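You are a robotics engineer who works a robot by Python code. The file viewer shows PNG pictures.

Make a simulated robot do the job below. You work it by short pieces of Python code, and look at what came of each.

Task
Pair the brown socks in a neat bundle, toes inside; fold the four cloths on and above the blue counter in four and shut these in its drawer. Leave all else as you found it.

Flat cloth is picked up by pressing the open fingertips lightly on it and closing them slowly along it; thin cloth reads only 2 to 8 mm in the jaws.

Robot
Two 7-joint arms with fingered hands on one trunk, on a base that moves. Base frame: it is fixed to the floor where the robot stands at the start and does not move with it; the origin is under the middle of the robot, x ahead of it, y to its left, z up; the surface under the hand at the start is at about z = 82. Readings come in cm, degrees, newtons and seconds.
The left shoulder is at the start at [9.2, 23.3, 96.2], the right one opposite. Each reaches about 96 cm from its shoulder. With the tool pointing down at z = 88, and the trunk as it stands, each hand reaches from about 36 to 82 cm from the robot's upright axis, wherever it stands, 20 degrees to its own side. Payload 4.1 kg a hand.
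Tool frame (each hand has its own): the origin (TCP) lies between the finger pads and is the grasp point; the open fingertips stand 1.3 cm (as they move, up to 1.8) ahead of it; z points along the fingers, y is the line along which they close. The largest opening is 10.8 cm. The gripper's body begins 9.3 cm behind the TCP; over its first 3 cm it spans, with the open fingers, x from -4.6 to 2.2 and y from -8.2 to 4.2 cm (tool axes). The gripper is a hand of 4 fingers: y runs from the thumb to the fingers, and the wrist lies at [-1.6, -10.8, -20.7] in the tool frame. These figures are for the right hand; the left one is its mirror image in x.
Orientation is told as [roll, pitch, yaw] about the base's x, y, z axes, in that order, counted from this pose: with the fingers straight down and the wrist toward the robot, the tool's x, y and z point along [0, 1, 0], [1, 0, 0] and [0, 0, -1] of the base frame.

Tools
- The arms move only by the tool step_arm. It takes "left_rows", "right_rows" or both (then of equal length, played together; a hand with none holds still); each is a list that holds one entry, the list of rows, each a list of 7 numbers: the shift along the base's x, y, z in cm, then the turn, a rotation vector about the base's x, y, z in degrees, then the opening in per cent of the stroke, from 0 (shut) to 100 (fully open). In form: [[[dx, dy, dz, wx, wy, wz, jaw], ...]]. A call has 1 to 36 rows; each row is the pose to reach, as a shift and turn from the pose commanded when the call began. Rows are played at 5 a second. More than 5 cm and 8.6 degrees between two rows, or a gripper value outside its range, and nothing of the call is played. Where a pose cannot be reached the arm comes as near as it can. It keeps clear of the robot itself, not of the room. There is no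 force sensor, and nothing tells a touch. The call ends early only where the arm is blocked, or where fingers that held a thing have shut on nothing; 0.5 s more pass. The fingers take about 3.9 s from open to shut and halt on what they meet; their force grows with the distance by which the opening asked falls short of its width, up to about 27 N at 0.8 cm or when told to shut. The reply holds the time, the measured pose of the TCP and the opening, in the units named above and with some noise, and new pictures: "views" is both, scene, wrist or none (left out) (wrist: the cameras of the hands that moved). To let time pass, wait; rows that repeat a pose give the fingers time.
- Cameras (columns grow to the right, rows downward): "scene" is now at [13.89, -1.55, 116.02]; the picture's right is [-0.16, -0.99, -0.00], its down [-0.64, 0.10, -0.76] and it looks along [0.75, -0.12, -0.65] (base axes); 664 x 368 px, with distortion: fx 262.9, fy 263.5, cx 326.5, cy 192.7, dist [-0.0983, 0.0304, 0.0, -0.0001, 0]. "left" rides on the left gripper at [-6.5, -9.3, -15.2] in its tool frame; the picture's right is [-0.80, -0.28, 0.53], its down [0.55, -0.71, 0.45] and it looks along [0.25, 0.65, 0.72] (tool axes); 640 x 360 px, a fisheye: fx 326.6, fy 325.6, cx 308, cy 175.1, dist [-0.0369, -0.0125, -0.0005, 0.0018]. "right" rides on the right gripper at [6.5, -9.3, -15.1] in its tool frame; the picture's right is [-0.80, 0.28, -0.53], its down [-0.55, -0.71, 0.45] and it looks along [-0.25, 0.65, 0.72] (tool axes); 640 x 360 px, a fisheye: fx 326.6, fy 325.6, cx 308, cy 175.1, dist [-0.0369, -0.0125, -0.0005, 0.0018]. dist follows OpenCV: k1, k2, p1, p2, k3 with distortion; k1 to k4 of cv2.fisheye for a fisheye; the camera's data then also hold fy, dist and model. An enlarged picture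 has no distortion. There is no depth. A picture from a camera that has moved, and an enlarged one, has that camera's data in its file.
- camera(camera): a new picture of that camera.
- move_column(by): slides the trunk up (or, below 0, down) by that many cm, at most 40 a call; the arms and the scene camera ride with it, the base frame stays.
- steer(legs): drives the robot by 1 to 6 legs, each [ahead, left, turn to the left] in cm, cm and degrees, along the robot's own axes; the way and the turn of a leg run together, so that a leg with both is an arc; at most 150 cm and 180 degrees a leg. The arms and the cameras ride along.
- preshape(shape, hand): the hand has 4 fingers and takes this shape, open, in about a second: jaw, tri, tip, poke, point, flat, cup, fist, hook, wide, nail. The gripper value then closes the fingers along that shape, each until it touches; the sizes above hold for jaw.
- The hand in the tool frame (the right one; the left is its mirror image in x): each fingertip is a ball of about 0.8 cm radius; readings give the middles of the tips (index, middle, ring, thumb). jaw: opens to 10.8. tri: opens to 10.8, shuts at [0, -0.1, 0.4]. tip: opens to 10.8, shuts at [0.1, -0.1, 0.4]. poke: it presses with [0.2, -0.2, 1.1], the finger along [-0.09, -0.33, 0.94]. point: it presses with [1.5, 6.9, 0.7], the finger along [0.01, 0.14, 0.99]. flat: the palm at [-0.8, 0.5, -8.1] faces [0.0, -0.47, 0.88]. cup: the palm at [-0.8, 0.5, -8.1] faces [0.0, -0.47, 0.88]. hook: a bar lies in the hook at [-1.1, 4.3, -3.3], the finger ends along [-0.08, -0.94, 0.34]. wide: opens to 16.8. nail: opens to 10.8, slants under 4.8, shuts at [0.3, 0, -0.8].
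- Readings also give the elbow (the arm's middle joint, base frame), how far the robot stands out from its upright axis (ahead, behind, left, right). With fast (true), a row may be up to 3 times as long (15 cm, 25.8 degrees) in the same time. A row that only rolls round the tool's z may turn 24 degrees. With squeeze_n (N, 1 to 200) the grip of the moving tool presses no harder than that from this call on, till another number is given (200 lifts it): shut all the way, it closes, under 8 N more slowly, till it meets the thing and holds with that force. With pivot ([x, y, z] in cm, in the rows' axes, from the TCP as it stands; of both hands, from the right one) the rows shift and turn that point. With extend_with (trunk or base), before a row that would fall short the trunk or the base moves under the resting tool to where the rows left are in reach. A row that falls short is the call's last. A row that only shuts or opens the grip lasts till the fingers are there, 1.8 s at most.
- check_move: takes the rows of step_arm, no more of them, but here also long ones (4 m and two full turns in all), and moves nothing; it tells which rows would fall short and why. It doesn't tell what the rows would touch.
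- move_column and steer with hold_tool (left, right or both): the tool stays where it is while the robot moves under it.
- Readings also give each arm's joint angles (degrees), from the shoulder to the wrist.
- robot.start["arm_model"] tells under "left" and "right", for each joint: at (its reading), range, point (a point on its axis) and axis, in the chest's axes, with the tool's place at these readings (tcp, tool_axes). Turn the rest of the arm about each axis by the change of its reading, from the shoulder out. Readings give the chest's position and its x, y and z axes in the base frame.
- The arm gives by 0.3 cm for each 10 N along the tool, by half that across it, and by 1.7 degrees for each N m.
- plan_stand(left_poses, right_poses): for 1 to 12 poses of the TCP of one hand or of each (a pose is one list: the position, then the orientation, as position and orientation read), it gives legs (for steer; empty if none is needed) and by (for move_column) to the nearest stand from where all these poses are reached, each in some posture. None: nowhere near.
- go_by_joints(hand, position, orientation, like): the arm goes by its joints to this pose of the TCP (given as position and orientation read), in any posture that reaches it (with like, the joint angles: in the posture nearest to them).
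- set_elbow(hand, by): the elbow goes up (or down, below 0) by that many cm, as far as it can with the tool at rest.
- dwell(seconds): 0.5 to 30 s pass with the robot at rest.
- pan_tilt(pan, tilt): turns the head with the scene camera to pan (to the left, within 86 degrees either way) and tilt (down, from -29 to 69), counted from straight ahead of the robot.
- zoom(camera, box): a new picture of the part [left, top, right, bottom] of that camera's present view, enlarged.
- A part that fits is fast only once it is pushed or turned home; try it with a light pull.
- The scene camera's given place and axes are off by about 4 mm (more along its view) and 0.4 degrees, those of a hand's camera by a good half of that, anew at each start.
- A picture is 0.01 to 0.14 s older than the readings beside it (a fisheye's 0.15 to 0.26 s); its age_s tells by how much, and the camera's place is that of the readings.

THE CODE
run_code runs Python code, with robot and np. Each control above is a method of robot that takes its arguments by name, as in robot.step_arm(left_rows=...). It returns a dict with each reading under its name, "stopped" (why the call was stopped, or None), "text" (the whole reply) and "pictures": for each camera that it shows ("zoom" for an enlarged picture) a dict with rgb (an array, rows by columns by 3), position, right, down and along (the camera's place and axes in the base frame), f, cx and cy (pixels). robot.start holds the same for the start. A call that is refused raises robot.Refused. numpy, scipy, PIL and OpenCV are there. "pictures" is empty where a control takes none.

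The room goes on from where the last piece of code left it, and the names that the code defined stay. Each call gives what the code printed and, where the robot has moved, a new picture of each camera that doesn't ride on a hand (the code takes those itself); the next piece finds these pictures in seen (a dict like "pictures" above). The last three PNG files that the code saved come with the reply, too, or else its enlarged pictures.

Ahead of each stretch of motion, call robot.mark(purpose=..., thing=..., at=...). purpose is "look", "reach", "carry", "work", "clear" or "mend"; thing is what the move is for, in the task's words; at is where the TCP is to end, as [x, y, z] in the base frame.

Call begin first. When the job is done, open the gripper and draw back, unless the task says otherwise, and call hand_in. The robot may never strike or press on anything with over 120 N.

Request:
begin()

```text
The code runs in /workdir/runs/start0.
time: 0.0
left_position: [63.41, 3.74, 90.11]
left_orientation: [0.0, 0.0, 0.0]
left_gripper_width: 10.75
left_shape: jaw
left_fingertips: [[-0.84, 6.12, 0.32], [0.97, 6.1, 0.39], [2.73, 6.15, -0.05], [0.74, -6.12, 0.19]]
left_joint angles: [88.8, 44.6, -61.0, 115.8, 64.5, -97.5, 85.5]
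left_elbow: [44.5, 37.6, 101.4]
right_position: [48.14, -41.56, 90.33]
right_orientation: [0.1, 0.1, -0.1]
right_gripper_width: 10.79
right_shape: jaw
right_fingertips: [[0.87, 6.09, 0.45], [-1.04, 6.25, 0.45], [-2.77, 6.23, -0.01], [-0.6, -6.13, 0.19]]
right_joint angles: [14.4, 94.8, 14.6, 113.4, -91.4, 81.1, -151.1]
right_elbow: [12.3, -61.7, 99.2]
trunk travel left (down, up): [-44.8, 49.2]
robot x, y, heading: [-0.09, -0.01, -0.4]
stands out: [72.0, 29.0, 44.0, 69.0]
chest position: [0.33, -0.15, 94.12]
chest axes: [[1.0, 0.0, -0.0035], [0.0, 1.0, 0.0015], [0.0035, -0.0015, 1.0]]
head pan, tilt: [-9.2, 40.2]
at 0 s; pictures: scene
```

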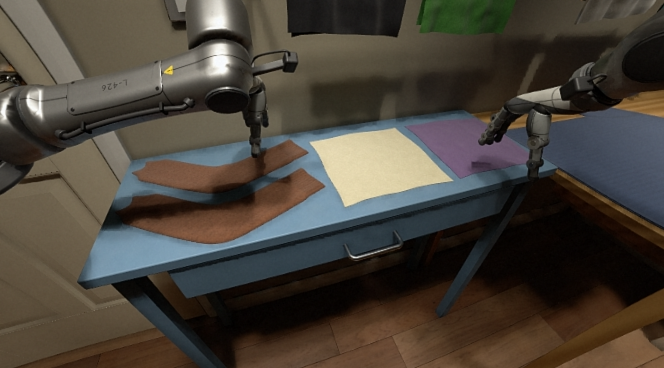

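```python
from PIL import Image
import json
s=robot.start
print({k:v for k,v in s.items() if k not in ('pictures','text')})
p=s['pictures']['scene']
print({k:v for k,v in p.items() if k!='rgb'})
Image.fromarray(p['rgb']).resize((1328,736),Image.LANCZOS).save('s0.png')
for c in ['left','right']:
    r=robot.camera(camera=c)
    q=r['pictures'][c]
    print({k:v for k,v in q.items() if k!='rgb'})
    Image.fromarray(q['rgb']).resize((1280,720),Image.LANCZOS).save(c+'0.png')
```

```text
{'stopped': None, 'time': 0.0, 'left_position': [63.41, 3.74, 90.11], 'left_orientation': [0.0, 0.0, 0.0], 'left_gripper_width': 10.75, 'left_shape': 'jaw', 'left_fingertips': [[-0.84, 6.12, 0.32], [0.97, 6.1, 0.39], [2.73, 6.15, -0.05], [0.74, -6.12, 0.19]], 'left_joint angles': [88.8, 44.6, -61.0, 115.8, 64.5, -97.5, 85.5], 'left_elbow': [44.5, 37.6, 101.4], 'right_position': [48.14, -41.56, 90.33], 'right_orientation': [0.1, 0.1, -0.1], 'right_gripper_width': 10.79, 'right_shape': 'jaw', 'right_fingertips': [[0.87, 6.09, 0.45], [-1.04, 6.25, 0.45], [-2.77, 6.23, -0.01], [-0.6, -6.13, 0.19]], 'right_joint angles': [14.4, 94.8, 14.6, 113.4, -91.4, 81.1, -151.1], 'right_elbow': [12.3, -61.7, 99.2], 'trunk travel left (down, up)': [-44.8, 49.2], 'robot x, y, heading': [-0.09, -0.01, -0.4], 'stands out': [72.0, 29.0, 44.0, 69.0], 'chest position': [0.33, -0.15, 94.12], 'chest axes': [[1.0, 0.0, -0.0035], [0.0, 1.0, 0.0015], [0.0035, -0.0015, 1.0]], 'head pan, tilt': [-9.2, 40.2], 'arm_model': {'left': {'at': [88.81, 44.59, -60.96, 115.82, 64.46, -97.49, 85.47], 'range': [[-66.0, 170.0], [-23.0, 147.0], [-147.0, 147.0], [2.0, 144.0], [-164.0, 164.0], [-115.0, 115.0], [-172.0, 172.0]], 'point': [[6.67, 16.71, 0.03], [8.83, 23.44, 2.06], [19.02, 28.56, 3.45], [44.1, 37.71, 7.41], [47.02, 27.33,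 9.69], [51.82, 5.68, 17.08], [55.16, 5.67, 12.71]], 'axis': [[0.001, -0.9558, -0.294], [0.0173, -0.294, 0.9557], [-0.8872, -0.4453, -0.1209], [0.2087, -0.1535, -0.9659], [0.016, 0.988, -0.1536], [-0.7923, -0.0811, -0.6047], [-0.6068, 0.0014, 0.7949]], 'slides': [False, False, False, False, False, False, False], 'tcp': [62.77, 4.02, -3.54], 'tool_axes': [[-0.0008, 1.0, -0.0024], [1.0, 0.0009, 0.0062], [0.0062, -0.0024, -1.0]]}, 'right': {'at': [14.36, 94.8, 14.61, 113.37, -91.44, 81.12, -151.06], 'range': [[-66.0, 170.0], [-23.0, 147.0], [-147.0, 147.0], [2.0, 144.0], [-164.0, 164.0], [-115.0, 115.0], [-172.0, 172.0]], 'point': [[6.67, -16.42, 0.08], [7.21, -23.76, 0.16], [7.81, -35.18, 1.21], [11.99, -61.55, 5.17], [21.5, -59.27, 10.27], [36.55, -42.84, 17.34], [39.89, -42.86, 12.97]], 'axis': [[-0.001, -0.9549, 0.297], [-0.9679, -0.0737, -0.2402], [0.0529, -0.9944, 0.0918], [-0.4819, 0.0551, 0.8745], [0.7819, 0.4776, 0.4008], [-0.3833, 0.8752, -0.2951], [0.6065, -0.0025, -0.795]], 'slides': [False, False, False, False, False, False, False], 'tcp': [47.5, -41.28, -3.29], 'tool_axes': [[0.0016, 1.0, -0.0019], [1.0, -0.0016, 0.0059], [0.0059, -0.0019, -1.0]]}}}
{'position': array([ 13.89,  -1.55, 116.02]), 'right': array([-0.1599, -0.9871, -0.001 ]), 'down': array([-0.6396,  0.1043, -0.7616]), 'along': array([ 0.7519, -0.1212, -0.648 ]), 'f': 262.9, 'cx': 326.5, 'cy': 192.7, 'fy': 263.5, 'dist': array([-0.0983,  0.0304,  0.    , -0.0001,  0.    ]), 'model': 'radial', 'age_s': 0.052}
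{'position': array([ 54.09,  -2.73, 105.21]), 'right': array([-0.2838, -0.7969, -0.5334]), 'down': array([-0.7054,  0.5502, -0.4469]), 'along': array([ 0.6496,  0.2493, -0.7182]), 'f': 326.6, 'cx': 308.0, 'cy': 175.1, 'fy': 325.6, 'dist': array([-0.0369, -0.0125, -0.0005,  0.0018]), 'model': 'fisheye', 'age_s': 0.189}
{'position': array([ 38.99, -35.04, 105.34]), 'right': array([ 0.2806, -0.7996,  0.5311]), 'down': array([-0.7078, -0.5461, -0.4483]), 'along': array([ 0.6484, -0.25  , -0.7191]), 'f': 326.6, 'cx': 308.0, 'cy': 175.1, 'fy': 325.6, 'dist': array([-0.0369, -0.0125, -0.0005,  0.0018]), 'model': 'fisheye', 'age_s': 0.196}
at 0 s; pictures: s0.png, left0.png, right0.png
```

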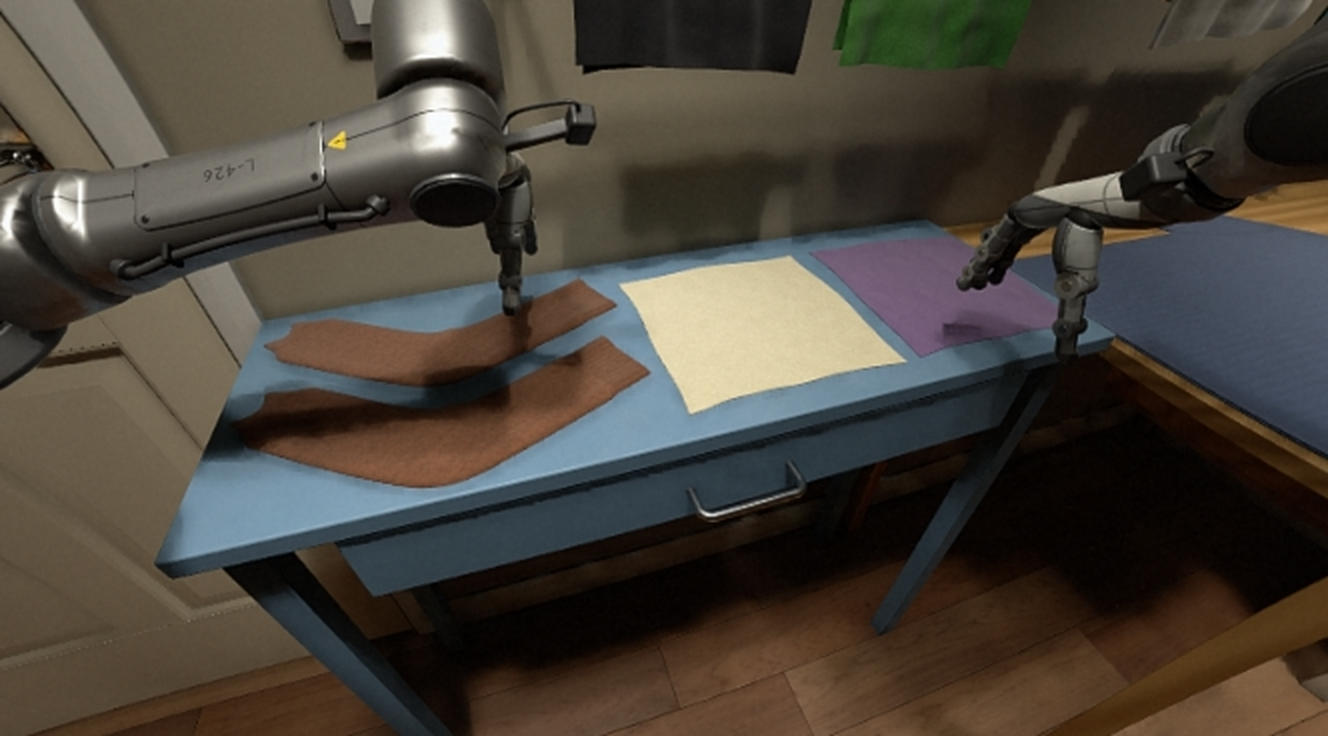

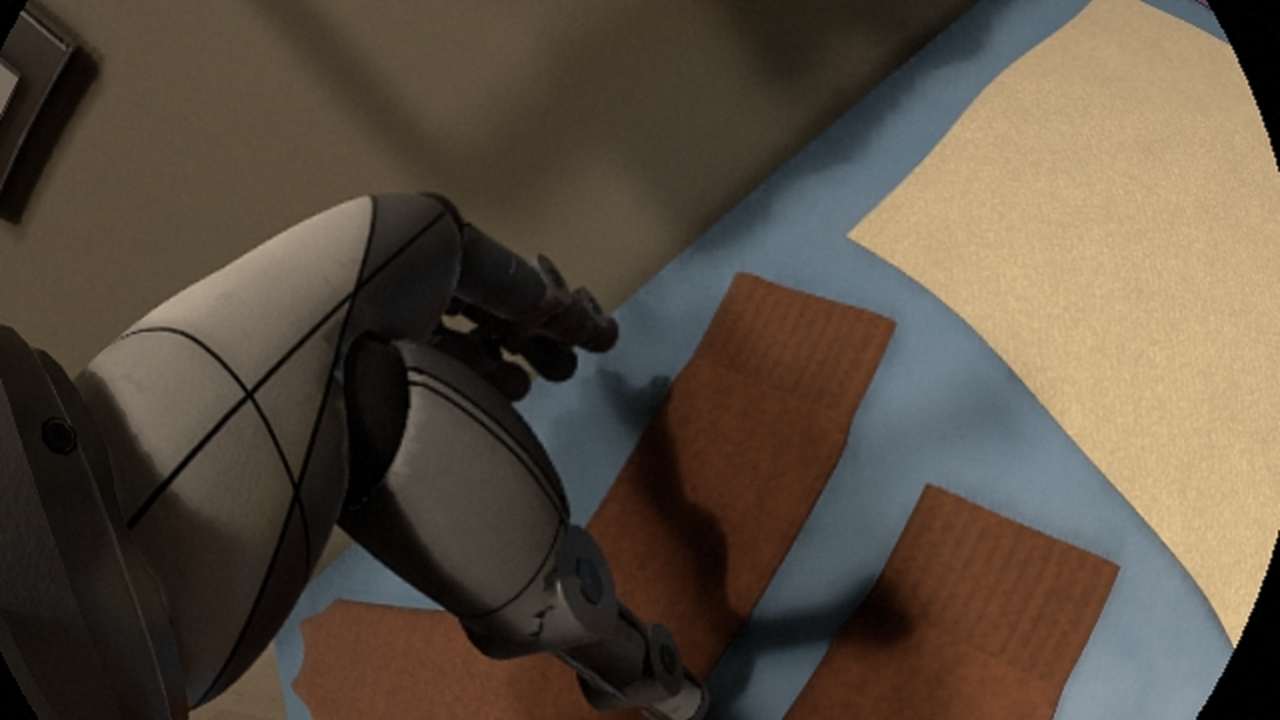

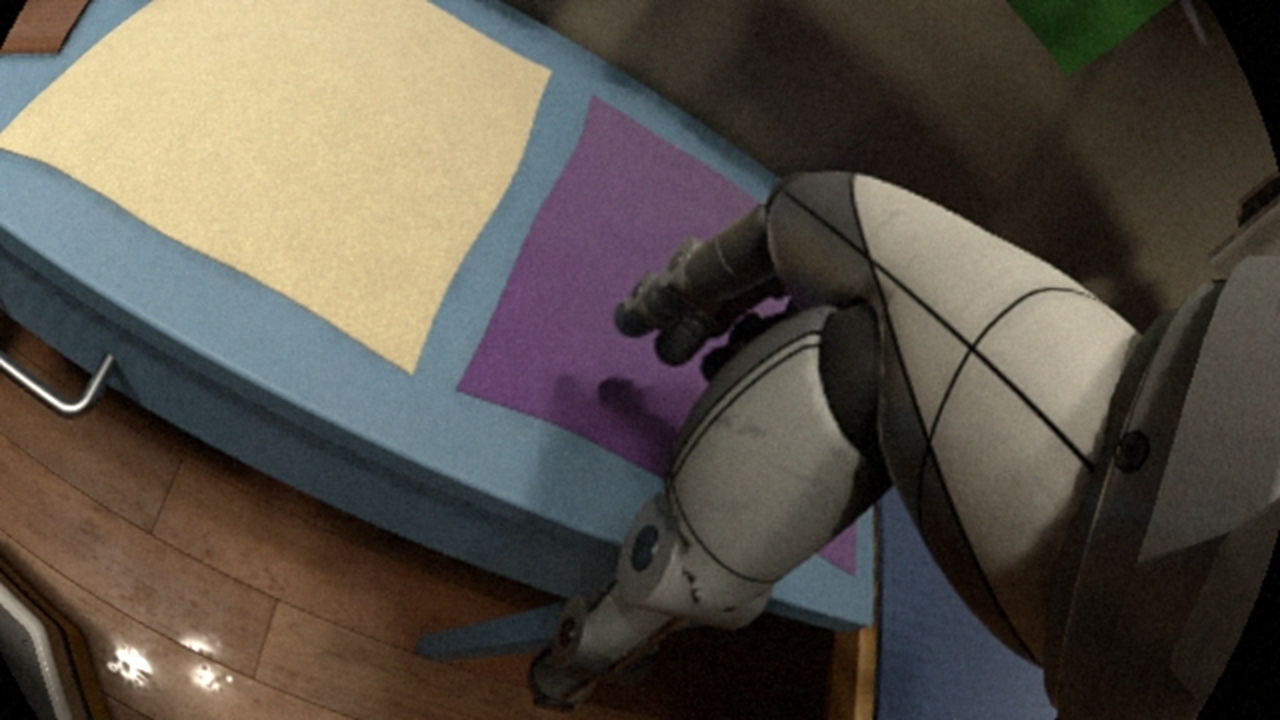

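```python
import cv2
pics={}
pics['s0']=robot.start['pictures']['scene']
pics['l0']=robot.camera(camera='left')['pictures']['left']
pics['r0']=robot.camera(camera='right')['pictures']['right']
def save(p,name,sc=2):
    im=Image.fromarray(p['rgb'])
    im.resize((int(im.width*sc),int(im.height*sc)),Image.LANCZOS).save(name+'.png')
robot.mark(purpose='look',thing='the cloths above the blue counter',at=[63.4,3.7,90.1])
r=robot.pan_tilt(pan=-15,tilt=8)
pics['s1']=r['pictures']['scene']
print({k:v for k,v in pics['s1'].items() if k!='rgb'})
save(pics['s1'],'s1')
```

```text
{'position': array([ 14.49,  -2.63, 121.21]), 'right': array([-2.600e-01, -9.656e-01, -6.000e-04]), 'down': array([-0.1371,  0.0375, -0.9899]), 'along': array([ 0.9558, -0.2573, -0.1421]), 'f': 262.9, 'cx': 326.5, 'cy': 192.7, 'fy': 263.5, 'dist': array([-0.0983,  0.0304,  0.    , -0.0001,  0.    ]), 'model': 'radial', 'age_s': 0.05}
at 1 s; pictures: scene, s1.png
```

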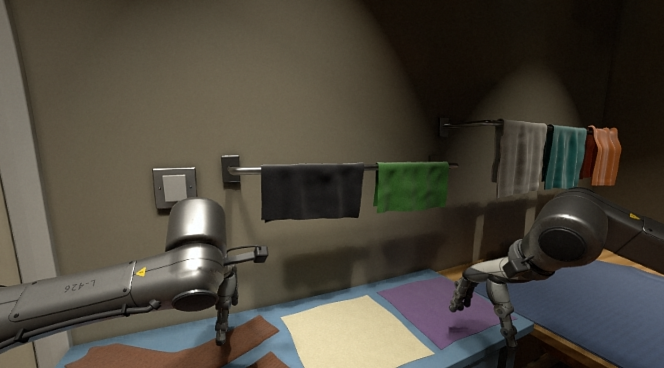

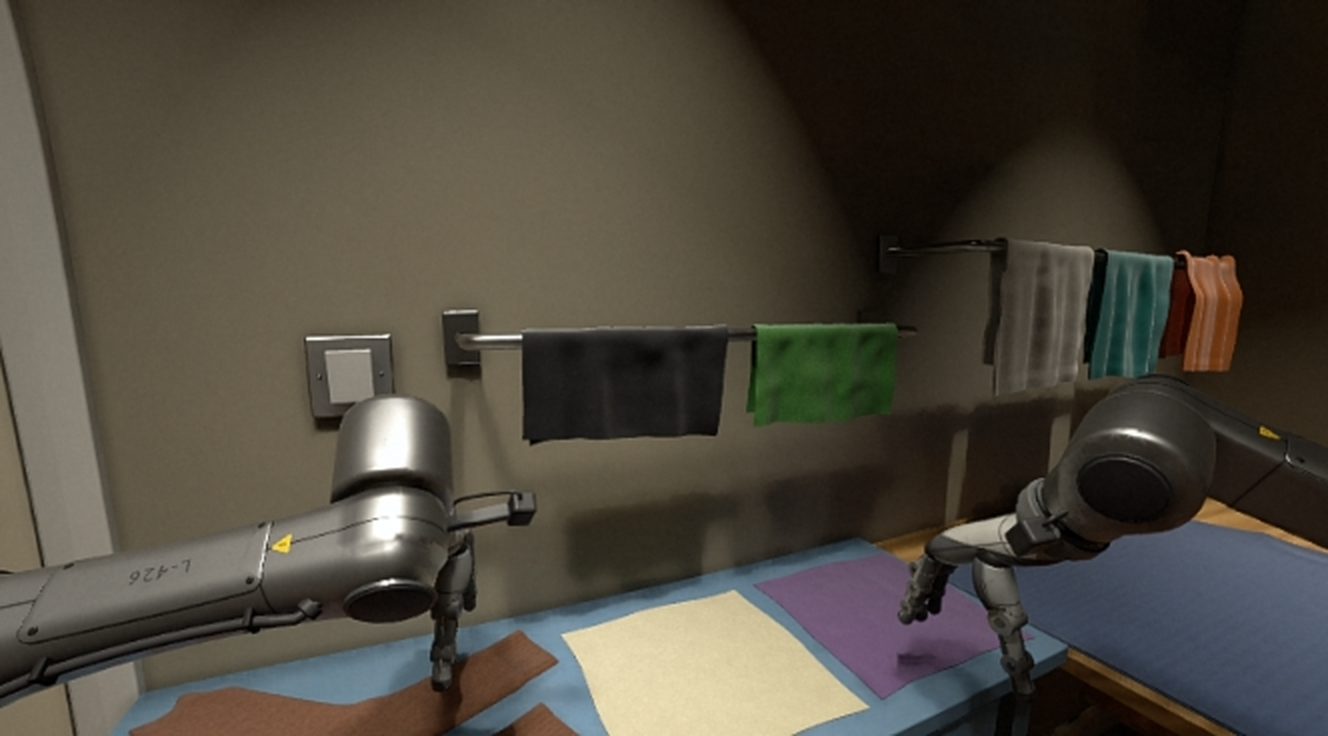

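```python
def ray(p,u,v):
    K=np.array([[p['f'],0,p['cx']],[0,p.get('fy',p['f']),p['cy']],[0,0,1.]])
    pt=np.array([[[u,v]]],float)
    d=p.get('dist',None)
    if d is None or p.get('model') is None:
        x=(u-p['cx'])/p['f']; y=(v-p['cy'])/p.get('fy',p['f'])
    elif p['model']=='fisheye':
        x,y=cv2.fisheye.undistortPoints(pt,K,np.array(d,float))[0,0]
    else:
        x,y=cv2.undistortPointsIter(pt,K,np.array(d,float),None,None,(3,100,1e-9))[0,0]
    r=np.array(p['along'])+x*np.array(p['right'])+y*np.array(p['down'])
    return np.array(p['position'],float), r/np.linalg.norm(r)
def onz(p,u,v,z):
    o,d=ray(p,u,v); return o+d*(z-o[2])/d[2]
def onplane(p,u,v,p0,n):
    o,d=ray(p,u,v); n=np.array(n,float); return o+d*((np.array(p0)-o)@n)/(d@n)
def tri(*obs):
    A=np.zeros((3,3));b=np.zeros(3);R=[]
    for p,u,v in obs:
        o,d=ray(p,u,v);M=np.eye(3)-np.outer(d,d);A+=M;b+=M@o;R.append((o,M))
    x=np.linalg.solve(A,b)
    return x,[round(float(np.linalg.norm(M@(x-o))),2) for o,M in R]
def proj(p,X):
    X=np.atleast_2d(np.array(X,float))-np.array(p['position'])
    c=np.stack([X@p['right'],X@p['down'],X@p['along']],1)
    K=np.array([[p['f'],0,p['cx']],[0,p.get('fy',p['f']),p['cy']],[0,0,1.]])
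    d=p.get('dist',None)
    if d is None or p.get('model') is None:
        return np.stack([p['cx']+p['f']*c[:,0]/c[:,2],p['cy']+p.get('fy',p['f'])*c[:,1]/c[:,2]],1)
    if p['model']=='fisheye':
        r=np.hypot(c[:,0],c[:,1]);th=np.arctan2(r,c[:,2])
        td=th*(1+d[0]*th**2+d[1]*th**4+d[2]*th**6+d[3]*th**8)
        s=td/np.maximum(r,1e-9)
        return np.stack([p['cx']+p['f']*c[:,0]*s,p['cy']+p['fy']*c[:,1]*s],1)
    return cv2.projectPoints(c.reshape(-1,1,3),np.zeros(3),np.zeros(3),K,np.array(d,float))[0][:,0]
np.set_printoptions(precision=2,suppress=True,linewidth=160)
s0,l0,r0,s1=pics['s0'],pics['l0'],pics['r0'],pics['s1']
def h(u,v): return ((u+.5)/2-.5,(v+.5)/2-.5)
print('cream far-left',tri((s0,*h(619,285)),(l0,*h(846,236)),(s1,*h(561,635))))
print('cream far-right',tri((s0,*h(791,256)),(r0,*h(551,72)),(s1,*h(736,591))))
print('cream near-right',tri((s0,*h(906,361)),(r0,*h(414,374)),(s1,*h(868,709))))
print('purple near-left',tri((s0,*h(919,356)),(r0,*h(457,389))))
print('purple far-left',tri((s0,*h(809,253)),(r0,*h(593,96))))
print('sock1 cuff',tri((s0,*h(581,279)),(l0,*h(738,272))),tri((s0,*h(617,304)),(l0,*h(896,322))))
print('sock2 cuff',tri((s0,*h(602,336)),(l0,*h(928,484))),tri((s0,*h(650,373)),(l0,*h(1120,568))))
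print('green',tri((s0,*h(840,66)),(r0,*h(1066,76)),(s1,*h(755,425))))
z=robot.zoom(camera='scene',box=[210,130,470,240]);pics['z1']=z['pictures']['zoom']
print({k:v for k,v in pics['z1'].items() if k!='rgb'},pics['z1']['rgb'].shape)
z=robot.zoom(camera='scene',box=[210,140,340,230]);pics['z2']=z['pictures']['zoom']
z=robot.zoom(camera='scene',box=[350,140,480,230]);pics['z3']=z['pictures']['zoom']
```

```text
cream far-left (array([71.98, -6.64, 83.1 ]), [0.09, 0.1, 0.04])
cream far-right (array([ 77.15, -31.43,  82.44]), [0.22, 0.09, 0.14])
cream near-right (array([ 52.71, -35.33,  82.03]), [0.21, 0.06, 0.19])
purple near-left (array([ 53.15, -37.16,  82.3 ]), [0.12, 0.12])
purple far-left (array([ 78.54, -34.71,  82.05]), [0.17, 0.17])
sock1 cuff (array([73.34, -1.89, 83.66]), [0.02, 0.02]) (array([66.72, -5.89, 83.63]), [0.13, 0.13])
sock2 cuff (array([60.74, -3.59, 83.46]), [0.1, 0.1]) (array([54.21, -7.84, 83.05]), [0.15, 0.15])
green (array([ 67.92, -35.92, 107.04]), [6.38, 12.62, 6.24])
{'position': array([ 14.49,  -2.63, 121.21]), 'right': array([-0.26, -0.97, -0.  ]), 'down': array([-0.14,  0.04, -0.99]), 'along': array([ 0.96, -0.26, -0.14]), 'f': 651.9, 'cx': 295.8, 'cy': 204.8, 'age_s': 0.05} (370, 664, 3)
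at 1 s; pictures: 008_zoom.png, 009_zoom.png, 010_zoom.png
```

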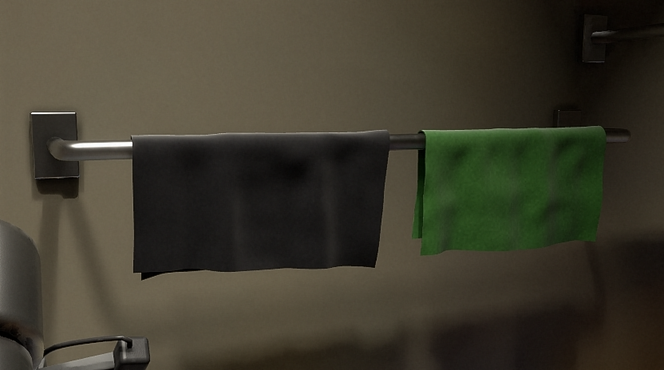

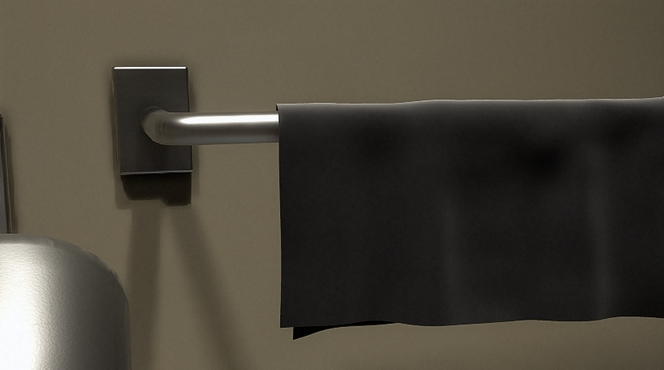

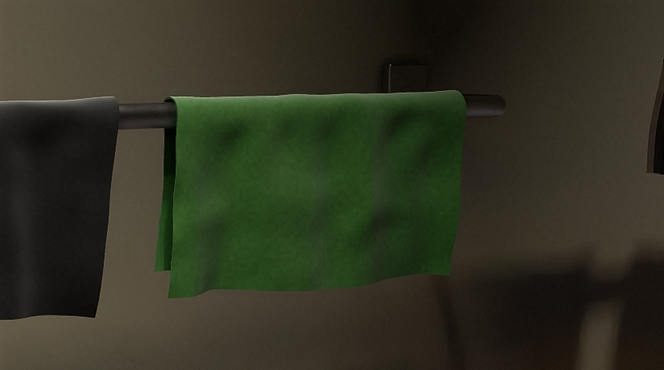

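```python
for n,(u,v) in dict(nl=(157,564),fl=(263,321),fr=(927,220),nr=(1114,337)).items():
    print(n,onz(s0,*h(u,v),82))
print('nr tri',tri((s0,*h(1114,337)),(r0,*h(872,612)),(s1,*h(1067,649))))
print('fr tri',tri((s0,*h(927,220)),(s1,*h(862,538))))
print('green BR',tri((s0,*h(1004,68)),(r0,*h(1066,76)),(s1,*h(890,414))))
print('green BR2',tri((s0,*h(1004,68)),(s1,*h(890,414))))
print('green BL',tri((s0,*h(840,66)),(s1,*h(755,425))))
print('black BL',tri((s0,*h(576,67)),(s1,*h(523,440))))
print('black BR',tri((s0,*h(795,73)),(s1,*h(717,434))))
print('handle', tri((s0,*h(790,463)),(r0,*h(110,357))), tri((s0,*h(803,489)),(r0,*h(72,410))))
def top(p,z=82,xr=(35,95),yr=(-80,40),res=10,grid=True):
    xs=np.arange(xr[1],xr[0],-1/res); ys=np.arange(yr[1],yr[0],-1/res)
    Y,X=np.meshgrid(ys,xs)
    P=np.stack([X.ravel(),Y.ravel(),np.full(X.size,z)],1)
    uv=proj(p,P).astype(np.float32)
    dep=(P-p['position'])@p['along']
    uv[dep<1]=-100
    im=cv2.remap(p['rgb'],uv[:,0].reshape(X.shape),uv[:,1].reshape(X.shape),cv2.INTER_CUBIC)
    im=np.ascontiguousarray(im)
    if grid:
        ov=im.copy()
        for x in range(int(np.ceil(xr[0]/5))*5,int(xr[1])+1,5):
            r=int((xr[1]-x)*res); cv2.line(ov,(0,r),(im.shape[1],r),(255,255,255),1)
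        for y in range(int(np.ceil(yr[0]/5))*5,int(yr[1])+1,5):
            c=int((yr[1]-y)*res); cv2.line(ov,(c,0),(c,im.shape[0]),(255,255,255),1)
        im=cv2.addWeighted(im,.8,ov,.2,0)
        for x in range(int(np.ceil(xr[0]/5))*5,int(xr[1])+1,5):
            cv2.putText(im,str(x),(2,int((xr[1]-x)*res)+4),0,.4,(255,255,0),1)
        for y in range(int(np.ceil(yr[0]/5))*5,int(yr[1])+1,5):
            cv2.putText(im,str(y),(int((yr[1]-y)*res)-10,12),0,.4,(255,255,0),1)
    return im
Image.fromarray(top(s0,res=12)).save('top.png')
```

```text
nl [38.97 32.39 82.  ]
fl [73.41 37.93 82.  ]
fr [ 88.2  -59.93  82.  ]
nr [ 53.38 -64.11  82.  ]
nr tri (array([ 54.98, -66.37,  80.48]), [0.27, 0.45, 0.31])
fr tri (array([ 85.79, -58.43,  83.02]), [0.3, 0.3])
green BR (array([ 76.35, -54.6 , 106.55]), [0.12, 0.19, 0.11])
green BR2 (array([ 75.46, -53.92, 106.79]), [0.05, 0.05])
green BL (array([ 72.52, -31.18, 107.23]), [0.07, 0.07])
black BL (array([ 68.27,  -3.24, 108.17]), [0.04, 0.04])
black BR (array([ 71.02, -25.56, 106.79]), [0.05, 0.05])
handle (array([ 47.49, -21.4 ,  74.55]), [0.03, 0.03]) (array([ 43.96, -21.47,  74.6 ]), [0.04, 0.04])
at 1 s; pictures: top.png
```

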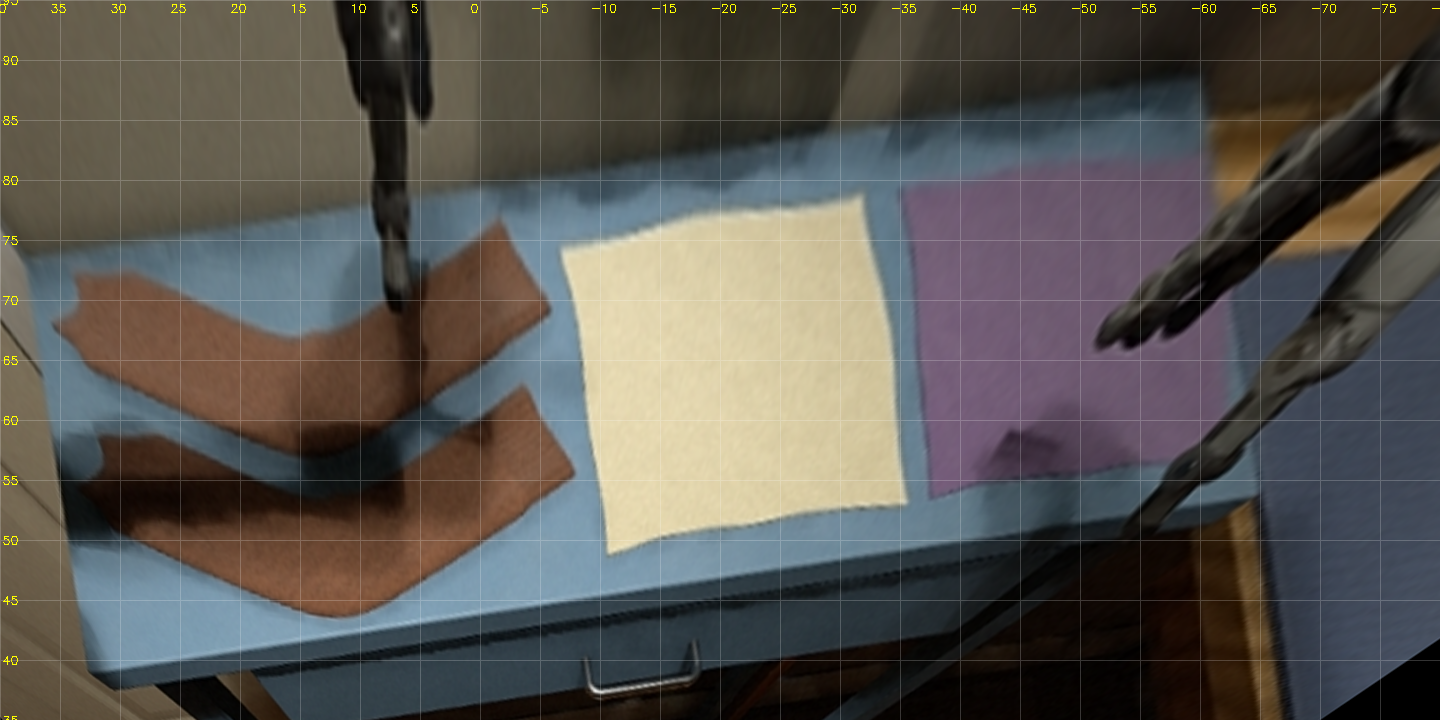

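```python
from scipy.spatial.transform import Rotation as Rot
AM=robot.start['arm_model']
def fk(hand,q,pts=False):
    m=AM[hand]; T=np.eye(4); P=[]
    for i in range(7):
        a=np.array(m['axis'][i]);a/=np.linalg.norm(a); p=np.array(m['point'][i])
        P.append(T[:3,:3]@p+T[:3,3])
        R=Rot.from_rotvec(a*np.radians(q[i]-m['at'][i])).as_matrix()
        Ti=np.eye(4);Ti[:3,:3]=R;Ti[:3,3]=p-R@p
        T=T@Ti
    tcp=T[:3,:3]@np.array(m['tcp'])+T[:3,3]; R=T[:3,:3]@np.array(m['tool_axes']).T
    return (tcp,R,np.array(P)) if pts else (tcp,R)
for hnd in ['left','right']:
    print(fk(hnd,robot.start[hnd+'_joint angles'],True))
print([x for x in dir(robot) if not x.startswith('_')])
r=robot.check_move(left_rows=[[[0,25,-5,0,0,0,50]]],right_rows=[[[20,38,-5,0,0,0,50]]])
print(r['text'])
```

```text
(array([62.77,  4.05, -3.58]), array([[-0.  ,  1.  ,  0.01],
       [ 1.  ,  0.  , -0.  ],
       [-0.  ,  0.01, -1.  ]]), array([[ 6.67, 16.71,  0.03],
       [ 8.83, 23.44,  2.06],
       [19.02, 28.56,  3.45],
       [44.1 , 37.72,  7.4 ],
       [47.03, 27.34,  9.68],
       [51.85,  5.69, 17.05],
       [55.18,  5.68, 12.67]]))
(array([ 47.49, -41.24,  -3.27]), array([[ 0.  ,  1.  ,  0.01],
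       [ 1.  , -0.  , -0.  ],
       [-0.  ,  0.01, -1.  ]]), array([[  6.67, -16.42,   0.08],
       [  7.21, -23.76,   0.16],
       [  7.81, -35.18,   1.21],
       [ 12.  , -61.55,   5.17],
       [ 21.5 , -59.26,  10.28],
       [ 36.54, -42.82,  17.35],
       [ 39.88, -42.83,  12.98]]))
['Refused', 'start']
every row is in reach
left fingertips at the last pose, as now bent (base frame): [[69.4, 27.9, 84.8], [69.5, 29.8, 84.8], [69.5, 31.6, 85.2], [57.2, 29.5, 85.0]]
right fingertips at the last pose, as now bent (base frame): [[74.1, -2.6, 85.0], [74.2, -4.5, 85.0], [74.2, -6.3, 85.4], [61.9, -4.2, 85.2]]
at 1 s; pictures: scene
```

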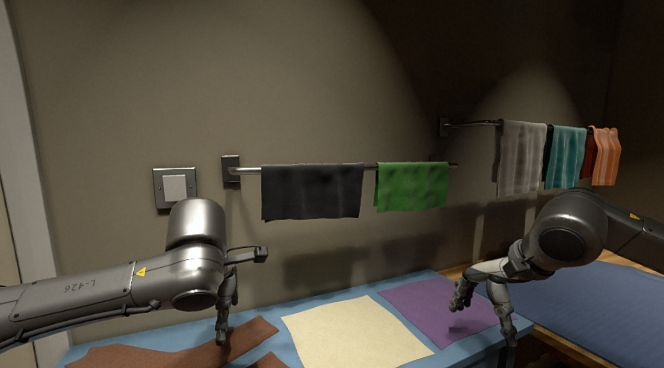

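```python
robot.mark(purpose='reach',thing='the brown socks',at=[62,17,108])
r=robot.move_column(by=18)
r=robot.steer(legs=[[0,3,8.9]])
r=robot.pan_tilt(pan=0,tilt=48)
print(r['text'])
pics['s2']=r['pictures']['scene'];save(pics['s2'],'s2')
Image.fromarray(top(pics['s2'],res=12)).save('top.png')
last=r
```

```text
time: 7.3
left_position: [61.89, 16.35, 108.09]
left_orientation: [0.1, 0.1, 8.8]
left_gripper_width: 10.75
left_shape: jaw
left_fingertips: [[-0.84, 6.12, 0.32], [0.97, 6.1, 0.39], [2.73, 6.15, -0.05], [0.74, -6.12, 0.19]]
left_joint angles: [88.9, 44.6, -61.0, 115.8, 64.6, -97.5, 85.5]
left_elbow: [38.0, 46.9, 119.5]
right_position: [53.69, -30.72, 108.32]
right_orientation: [0.1, 0.1, 8.7]
right_gripper_width: 10.79
right_shape: jaw
right_fingertips: [[0.87, 6.09, 0.45], [-1.04, 6.25, 0.45], [-2.77, 6.23, -0.01], [-0.6, -6.13, 0.19]]
right_joint angles: [14.3, 94.7, 14.7, 113.4, -91.4, 81.3, -151.0]
right_elbow: [21.4, -56.1, 117.1]
trunk travel left (down, up): [-62.8, 31.2]
robot x, y, heading: [-0.35, 2.96, 8.8]
stands out: [72.0, 29.0, 44.0, 69.0]
chest position: [0.18, 2.9, 112.1]
chest axes: [[0.9883, 0.1526, -0.0035], [-0.1526, 0.9883, 0.0015], [0.0037, -0.001, 1.0]]
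head pan, tilt: [-0.1, 48.0]
at 7 s; pictures: scene, s2.png, top.png
```

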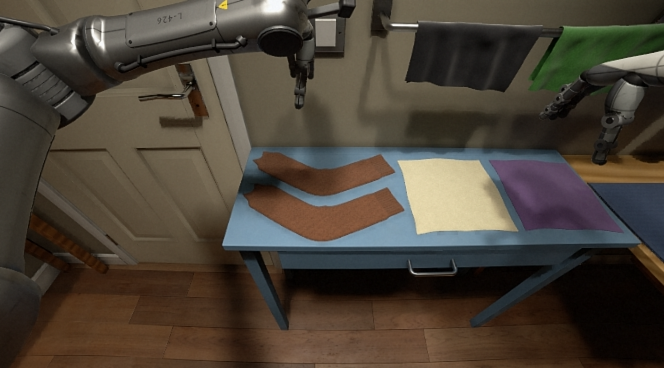

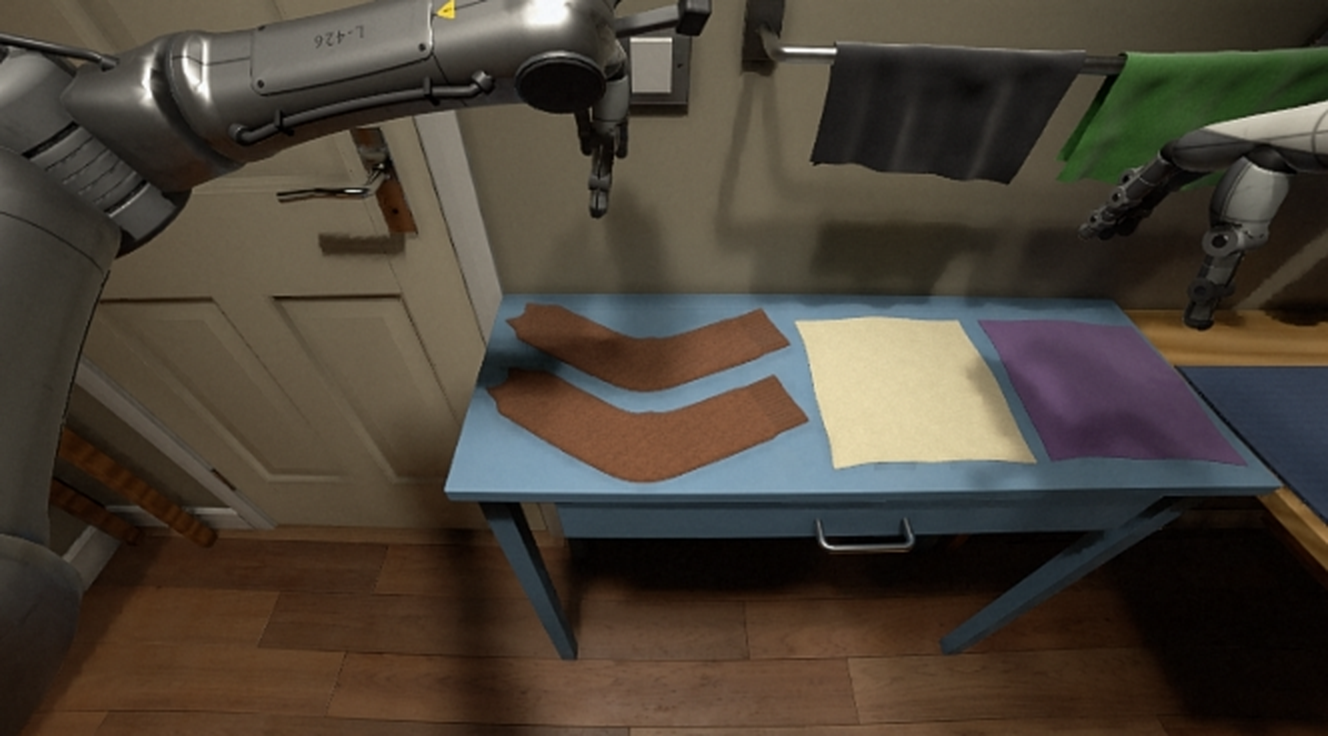

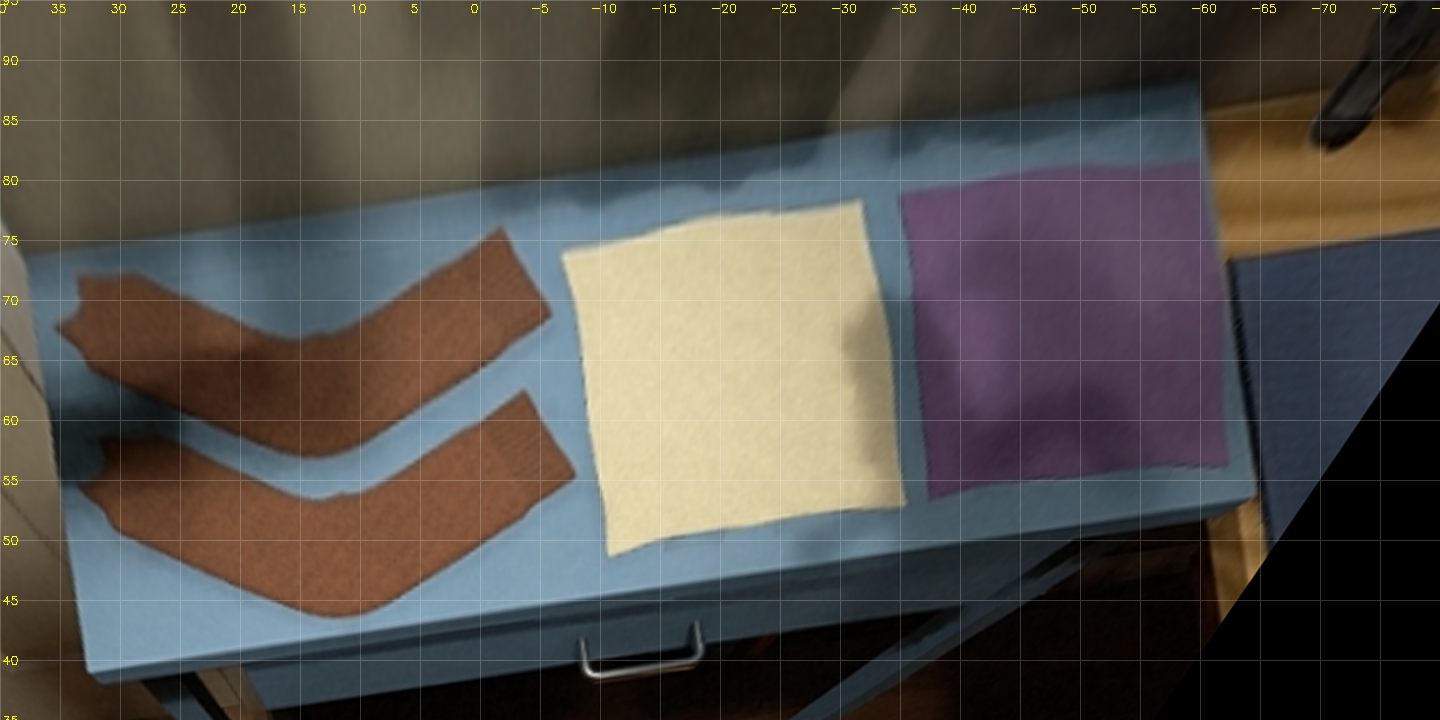

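```python
s2=pics['s2']
pics['l2']=robot.camera(camera='left')['pictures']['left']
pics['r2']=robot.camera(camera='right')['pictures']['right']
pics['z4']=robot.zoom(camera='scene',box=[215,135,425,255])['pictures']['zoom']
save(pics['z4'],'z4');save(pics['l2'],'l2');save(pics['r2'],'r2')
```

```text
at 7 s; pictures: z4.png, l2.png, r2.png
```

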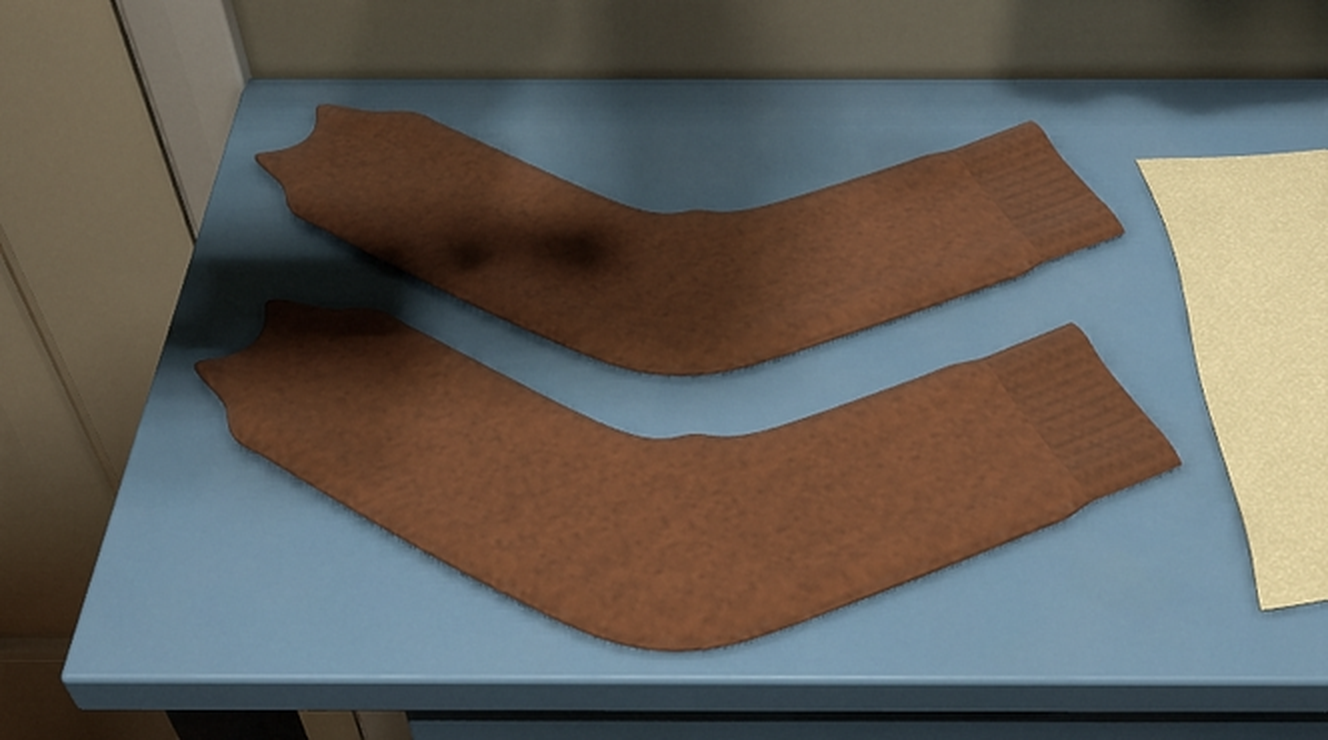

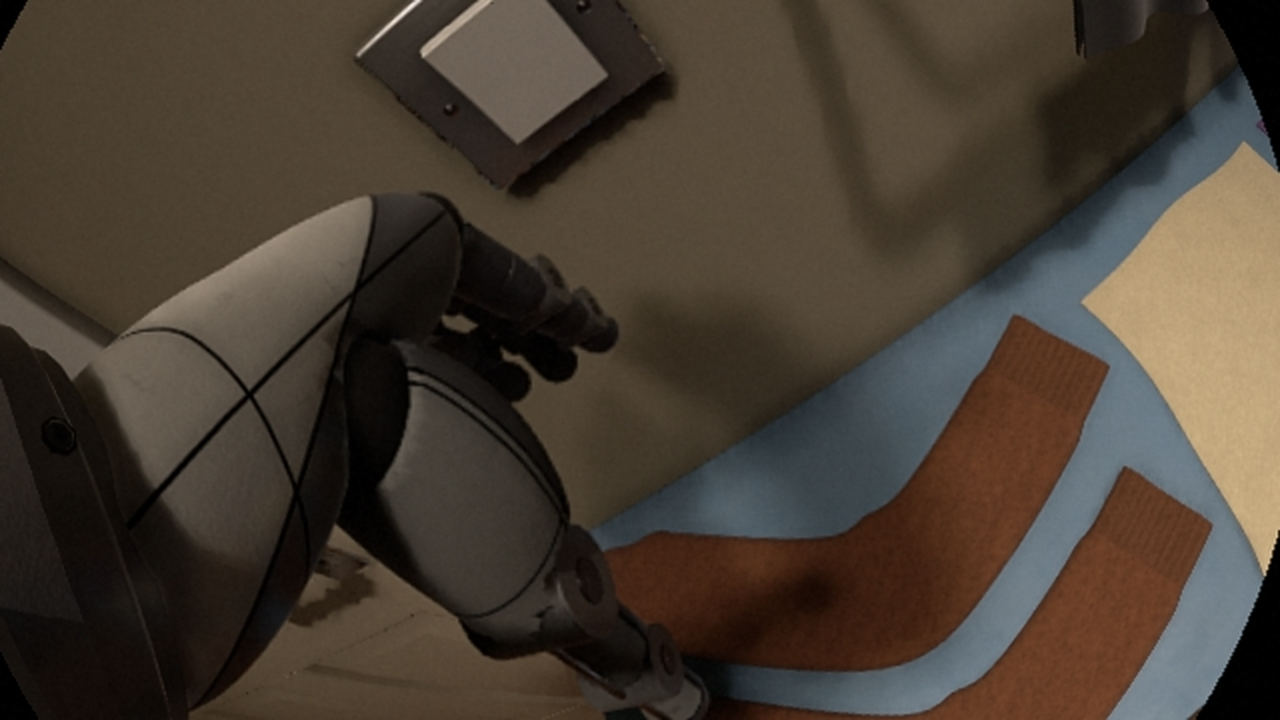

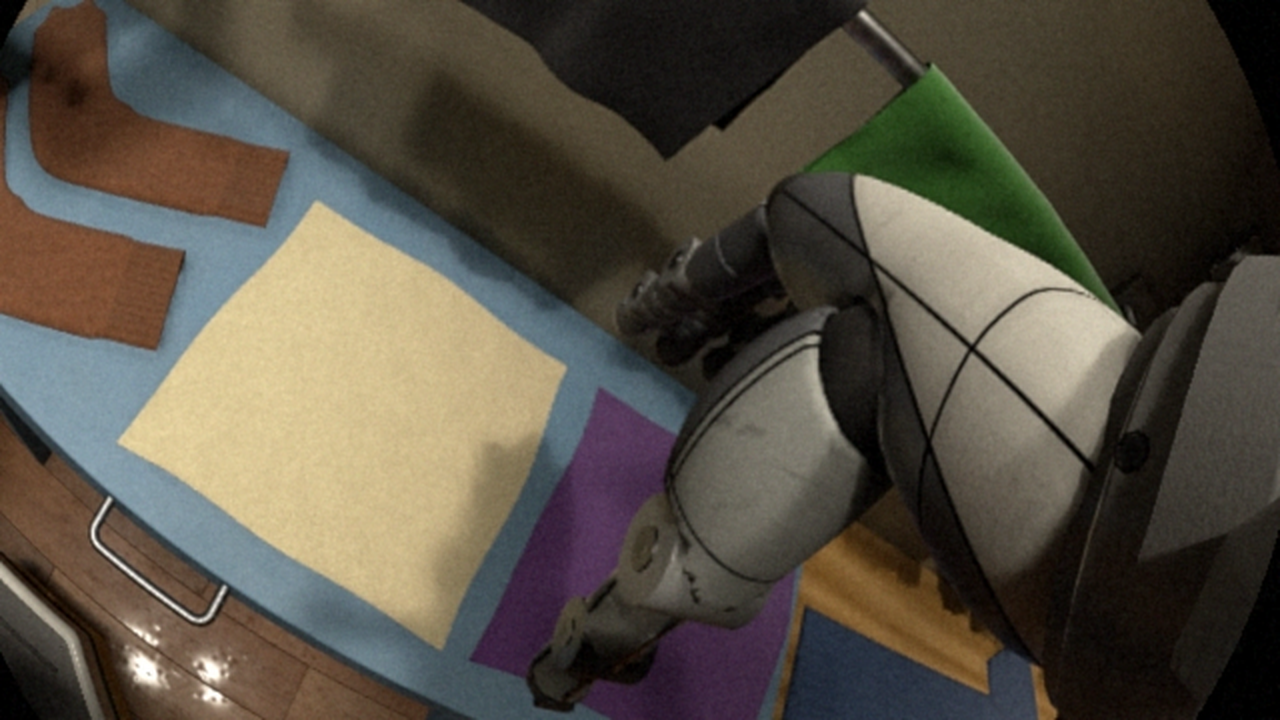

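```python
from scipy.optimize import least_squares
obs={
's0':dict(cFL=(619,285),cFR=(791,256),cNR=(906,361),cNL=(692,414),pNL=(919,356),pFL=(809,253),a1=(581,279),a2=(617,304),b1=(602,336),b2=(650,373),tNL=(157,564),gBL=(840,66),kBR=(795,73)),
's1':dict(cFL=(561,635),cFR=(736,591),cNR=(868,709),pNL=(883,698),pFL=(753,583),a1=(521,631),a2=(559,661),gBL=(755,425),kBR=(717,434),kBL=(523,440)),
's2':dict(cFL=(795,322),cFR=(961,321),cNR=(1037,463),cNL=(835,468),pNL=(1052,459),pFL=(977,321),a1=(761,309),a2=(790,344),b1=(775,375),b2=(808,420),tNL=(445,490),kBR=(1008,183),gBL=(1057,181),kBL=(811,164)),
'l0':dict(cFL=(846,236),a1=(738,272),a2=(896,322),b1=(928,484),b2=(1120,568)),
'l2':dict(cFL=(1082,302),cFR=(1243,142),a1=(1014,315),a2=(1110,367),b1=(1126,466),b2=(1213,525)),
'r0':dict(cFR=(551,72),cNR=(414,374),pNL=(457,389),pFL=(593,96)),
'r2':dict(cFL=(317,200),cFR=(567,369),cNR=(443,650),cNL=(117,442),pNL=(470,659),pFL=(600,388),a1=(289,152),a2=(266,227),b1=(185,251),b2=(156,350),kBR=(667,159)),
}
names=sorted({k for o in obs.values() for k in o})
X0=np.array([tri(*[(pics[v],*h(*o[n])) for v,o in obs.items() if n in o])[0] for n in names])
def corr(p,c):
    A=np.stack([p['right'],p['down'],p['along']],1).astype(float)
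    U,_,Vt=np.linalg.svd(A);A=U@Vt
    A2=A@Rot.from_rotvec(np.radians(c[3:])).as_matrix()
    q=dict(p);q['position']=np.array(p['position'])+A@c[:3];q['right'],q['down'],q['along']=A2.T
    return q
def res(x):
    C=dict(s=x[:6],l=x[6:12],r=x[12:18]);X=x[18:].reshape(-1,3);out=[]
    for v,o in obs.items():
        q=corr(pics[v],C[v[0]])
        for n,uv in o.items():
            out+=list((proj(q,X[names.index(n)])[0]-np.array(h(*uv)))/0.5)
    out+=list(x[:6]/np.array([.25,.25,.4,.25,.25,.25]))+list(x[6:12]/.15)+list(x[12:18]/.15)
    return np.array(out)
sol=least_squares(res,np.r_[np.zeros(18),X0.ravel()],loss='soft_l1')
print(sol.x[:18].reshape(3,6),np.sqrt(np.mean(sol.fun**2)))
cov=np.linalg.inv(sol.jac.T@sol.jac);sd=np.sqrt(np.diag(cov))
for n,a,b,s_ in zip(names,X0,sol.x[18:].reshape(-1,3),sd[18:].reshape(-1,3)):print(n,a,b,s_)
CAL=dict(scene=sol.x[:6],left=sol.x[6:12],right=sol.x[12:18])
```

```text
[[ 0.17  0.08  0.21 -0.12 -0.02  0.19]
 [-0.09 -0.11  0.32  0.17  0.02  0.01]
 [-0.05  0.06 -0.15 -0.02 -0.17 -0.16]] 0.7256524582605156
a1 [74.18 -1.85 83.05] [74.32 -1.8  82.84] [0.27 0.14 0.24]
a2 [67.51 -6.03 82.9 ] [67.65 -6.09 82.59] [0.22 0.13 0.22]
b1 [61.04 -3.7  83.25] [61.22 -3.67 82.9 ] [0.19 0.12 0.21]
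b2 [54.47 -7.95 82.88] [54.58 -8.01 82.51] [0.17 0.12 0.22]
cFL [72.75 -6.81 82.59] [72.91 -6.83 82.33] [0.24 0.14 0.22]
cFR [ 76.82 -31.38  82.64] [ 76.84 -31.34  82.36] [0.22 0.16 0.19]
cNL [ 48.51 -10.72  82.28] [ 48.18 -10.71  82.37] [0.17 0.13 0.22]
cNR [ 52.66 -35.32  82.09] [ 52.47 -35.28  81.99] [0.16 0.14 0.19]
gBL [ 72.47 -31.15 107.23] [ 72.14 -31.18 106.95] [0.56 0.33 0.21]
kBL [ 68.2   -3.33 108.22] [ 67.41  -3.46 108.25] [0.66 0.15 0.27]
kBR [ 71.9  -25.93 106.57] [ 71.59 -25.92 106.39] [0.23 0.14 0.16]
pFL [ 78.15 -34.63  82.29] [ 77.79 -34.55  82.15] [0.25 0.17 0.2 ]
pNL [ 53.09 -37.16  82.42] [ 52.9  -37.12  82.24] [0.16 0.15 0.18]
tNL [39.34 32.87 81.52] [39.35 32.66 81.46] [0.28 0.33 0.38]
at 7 s; pictures: none, as the robot has not moved
```

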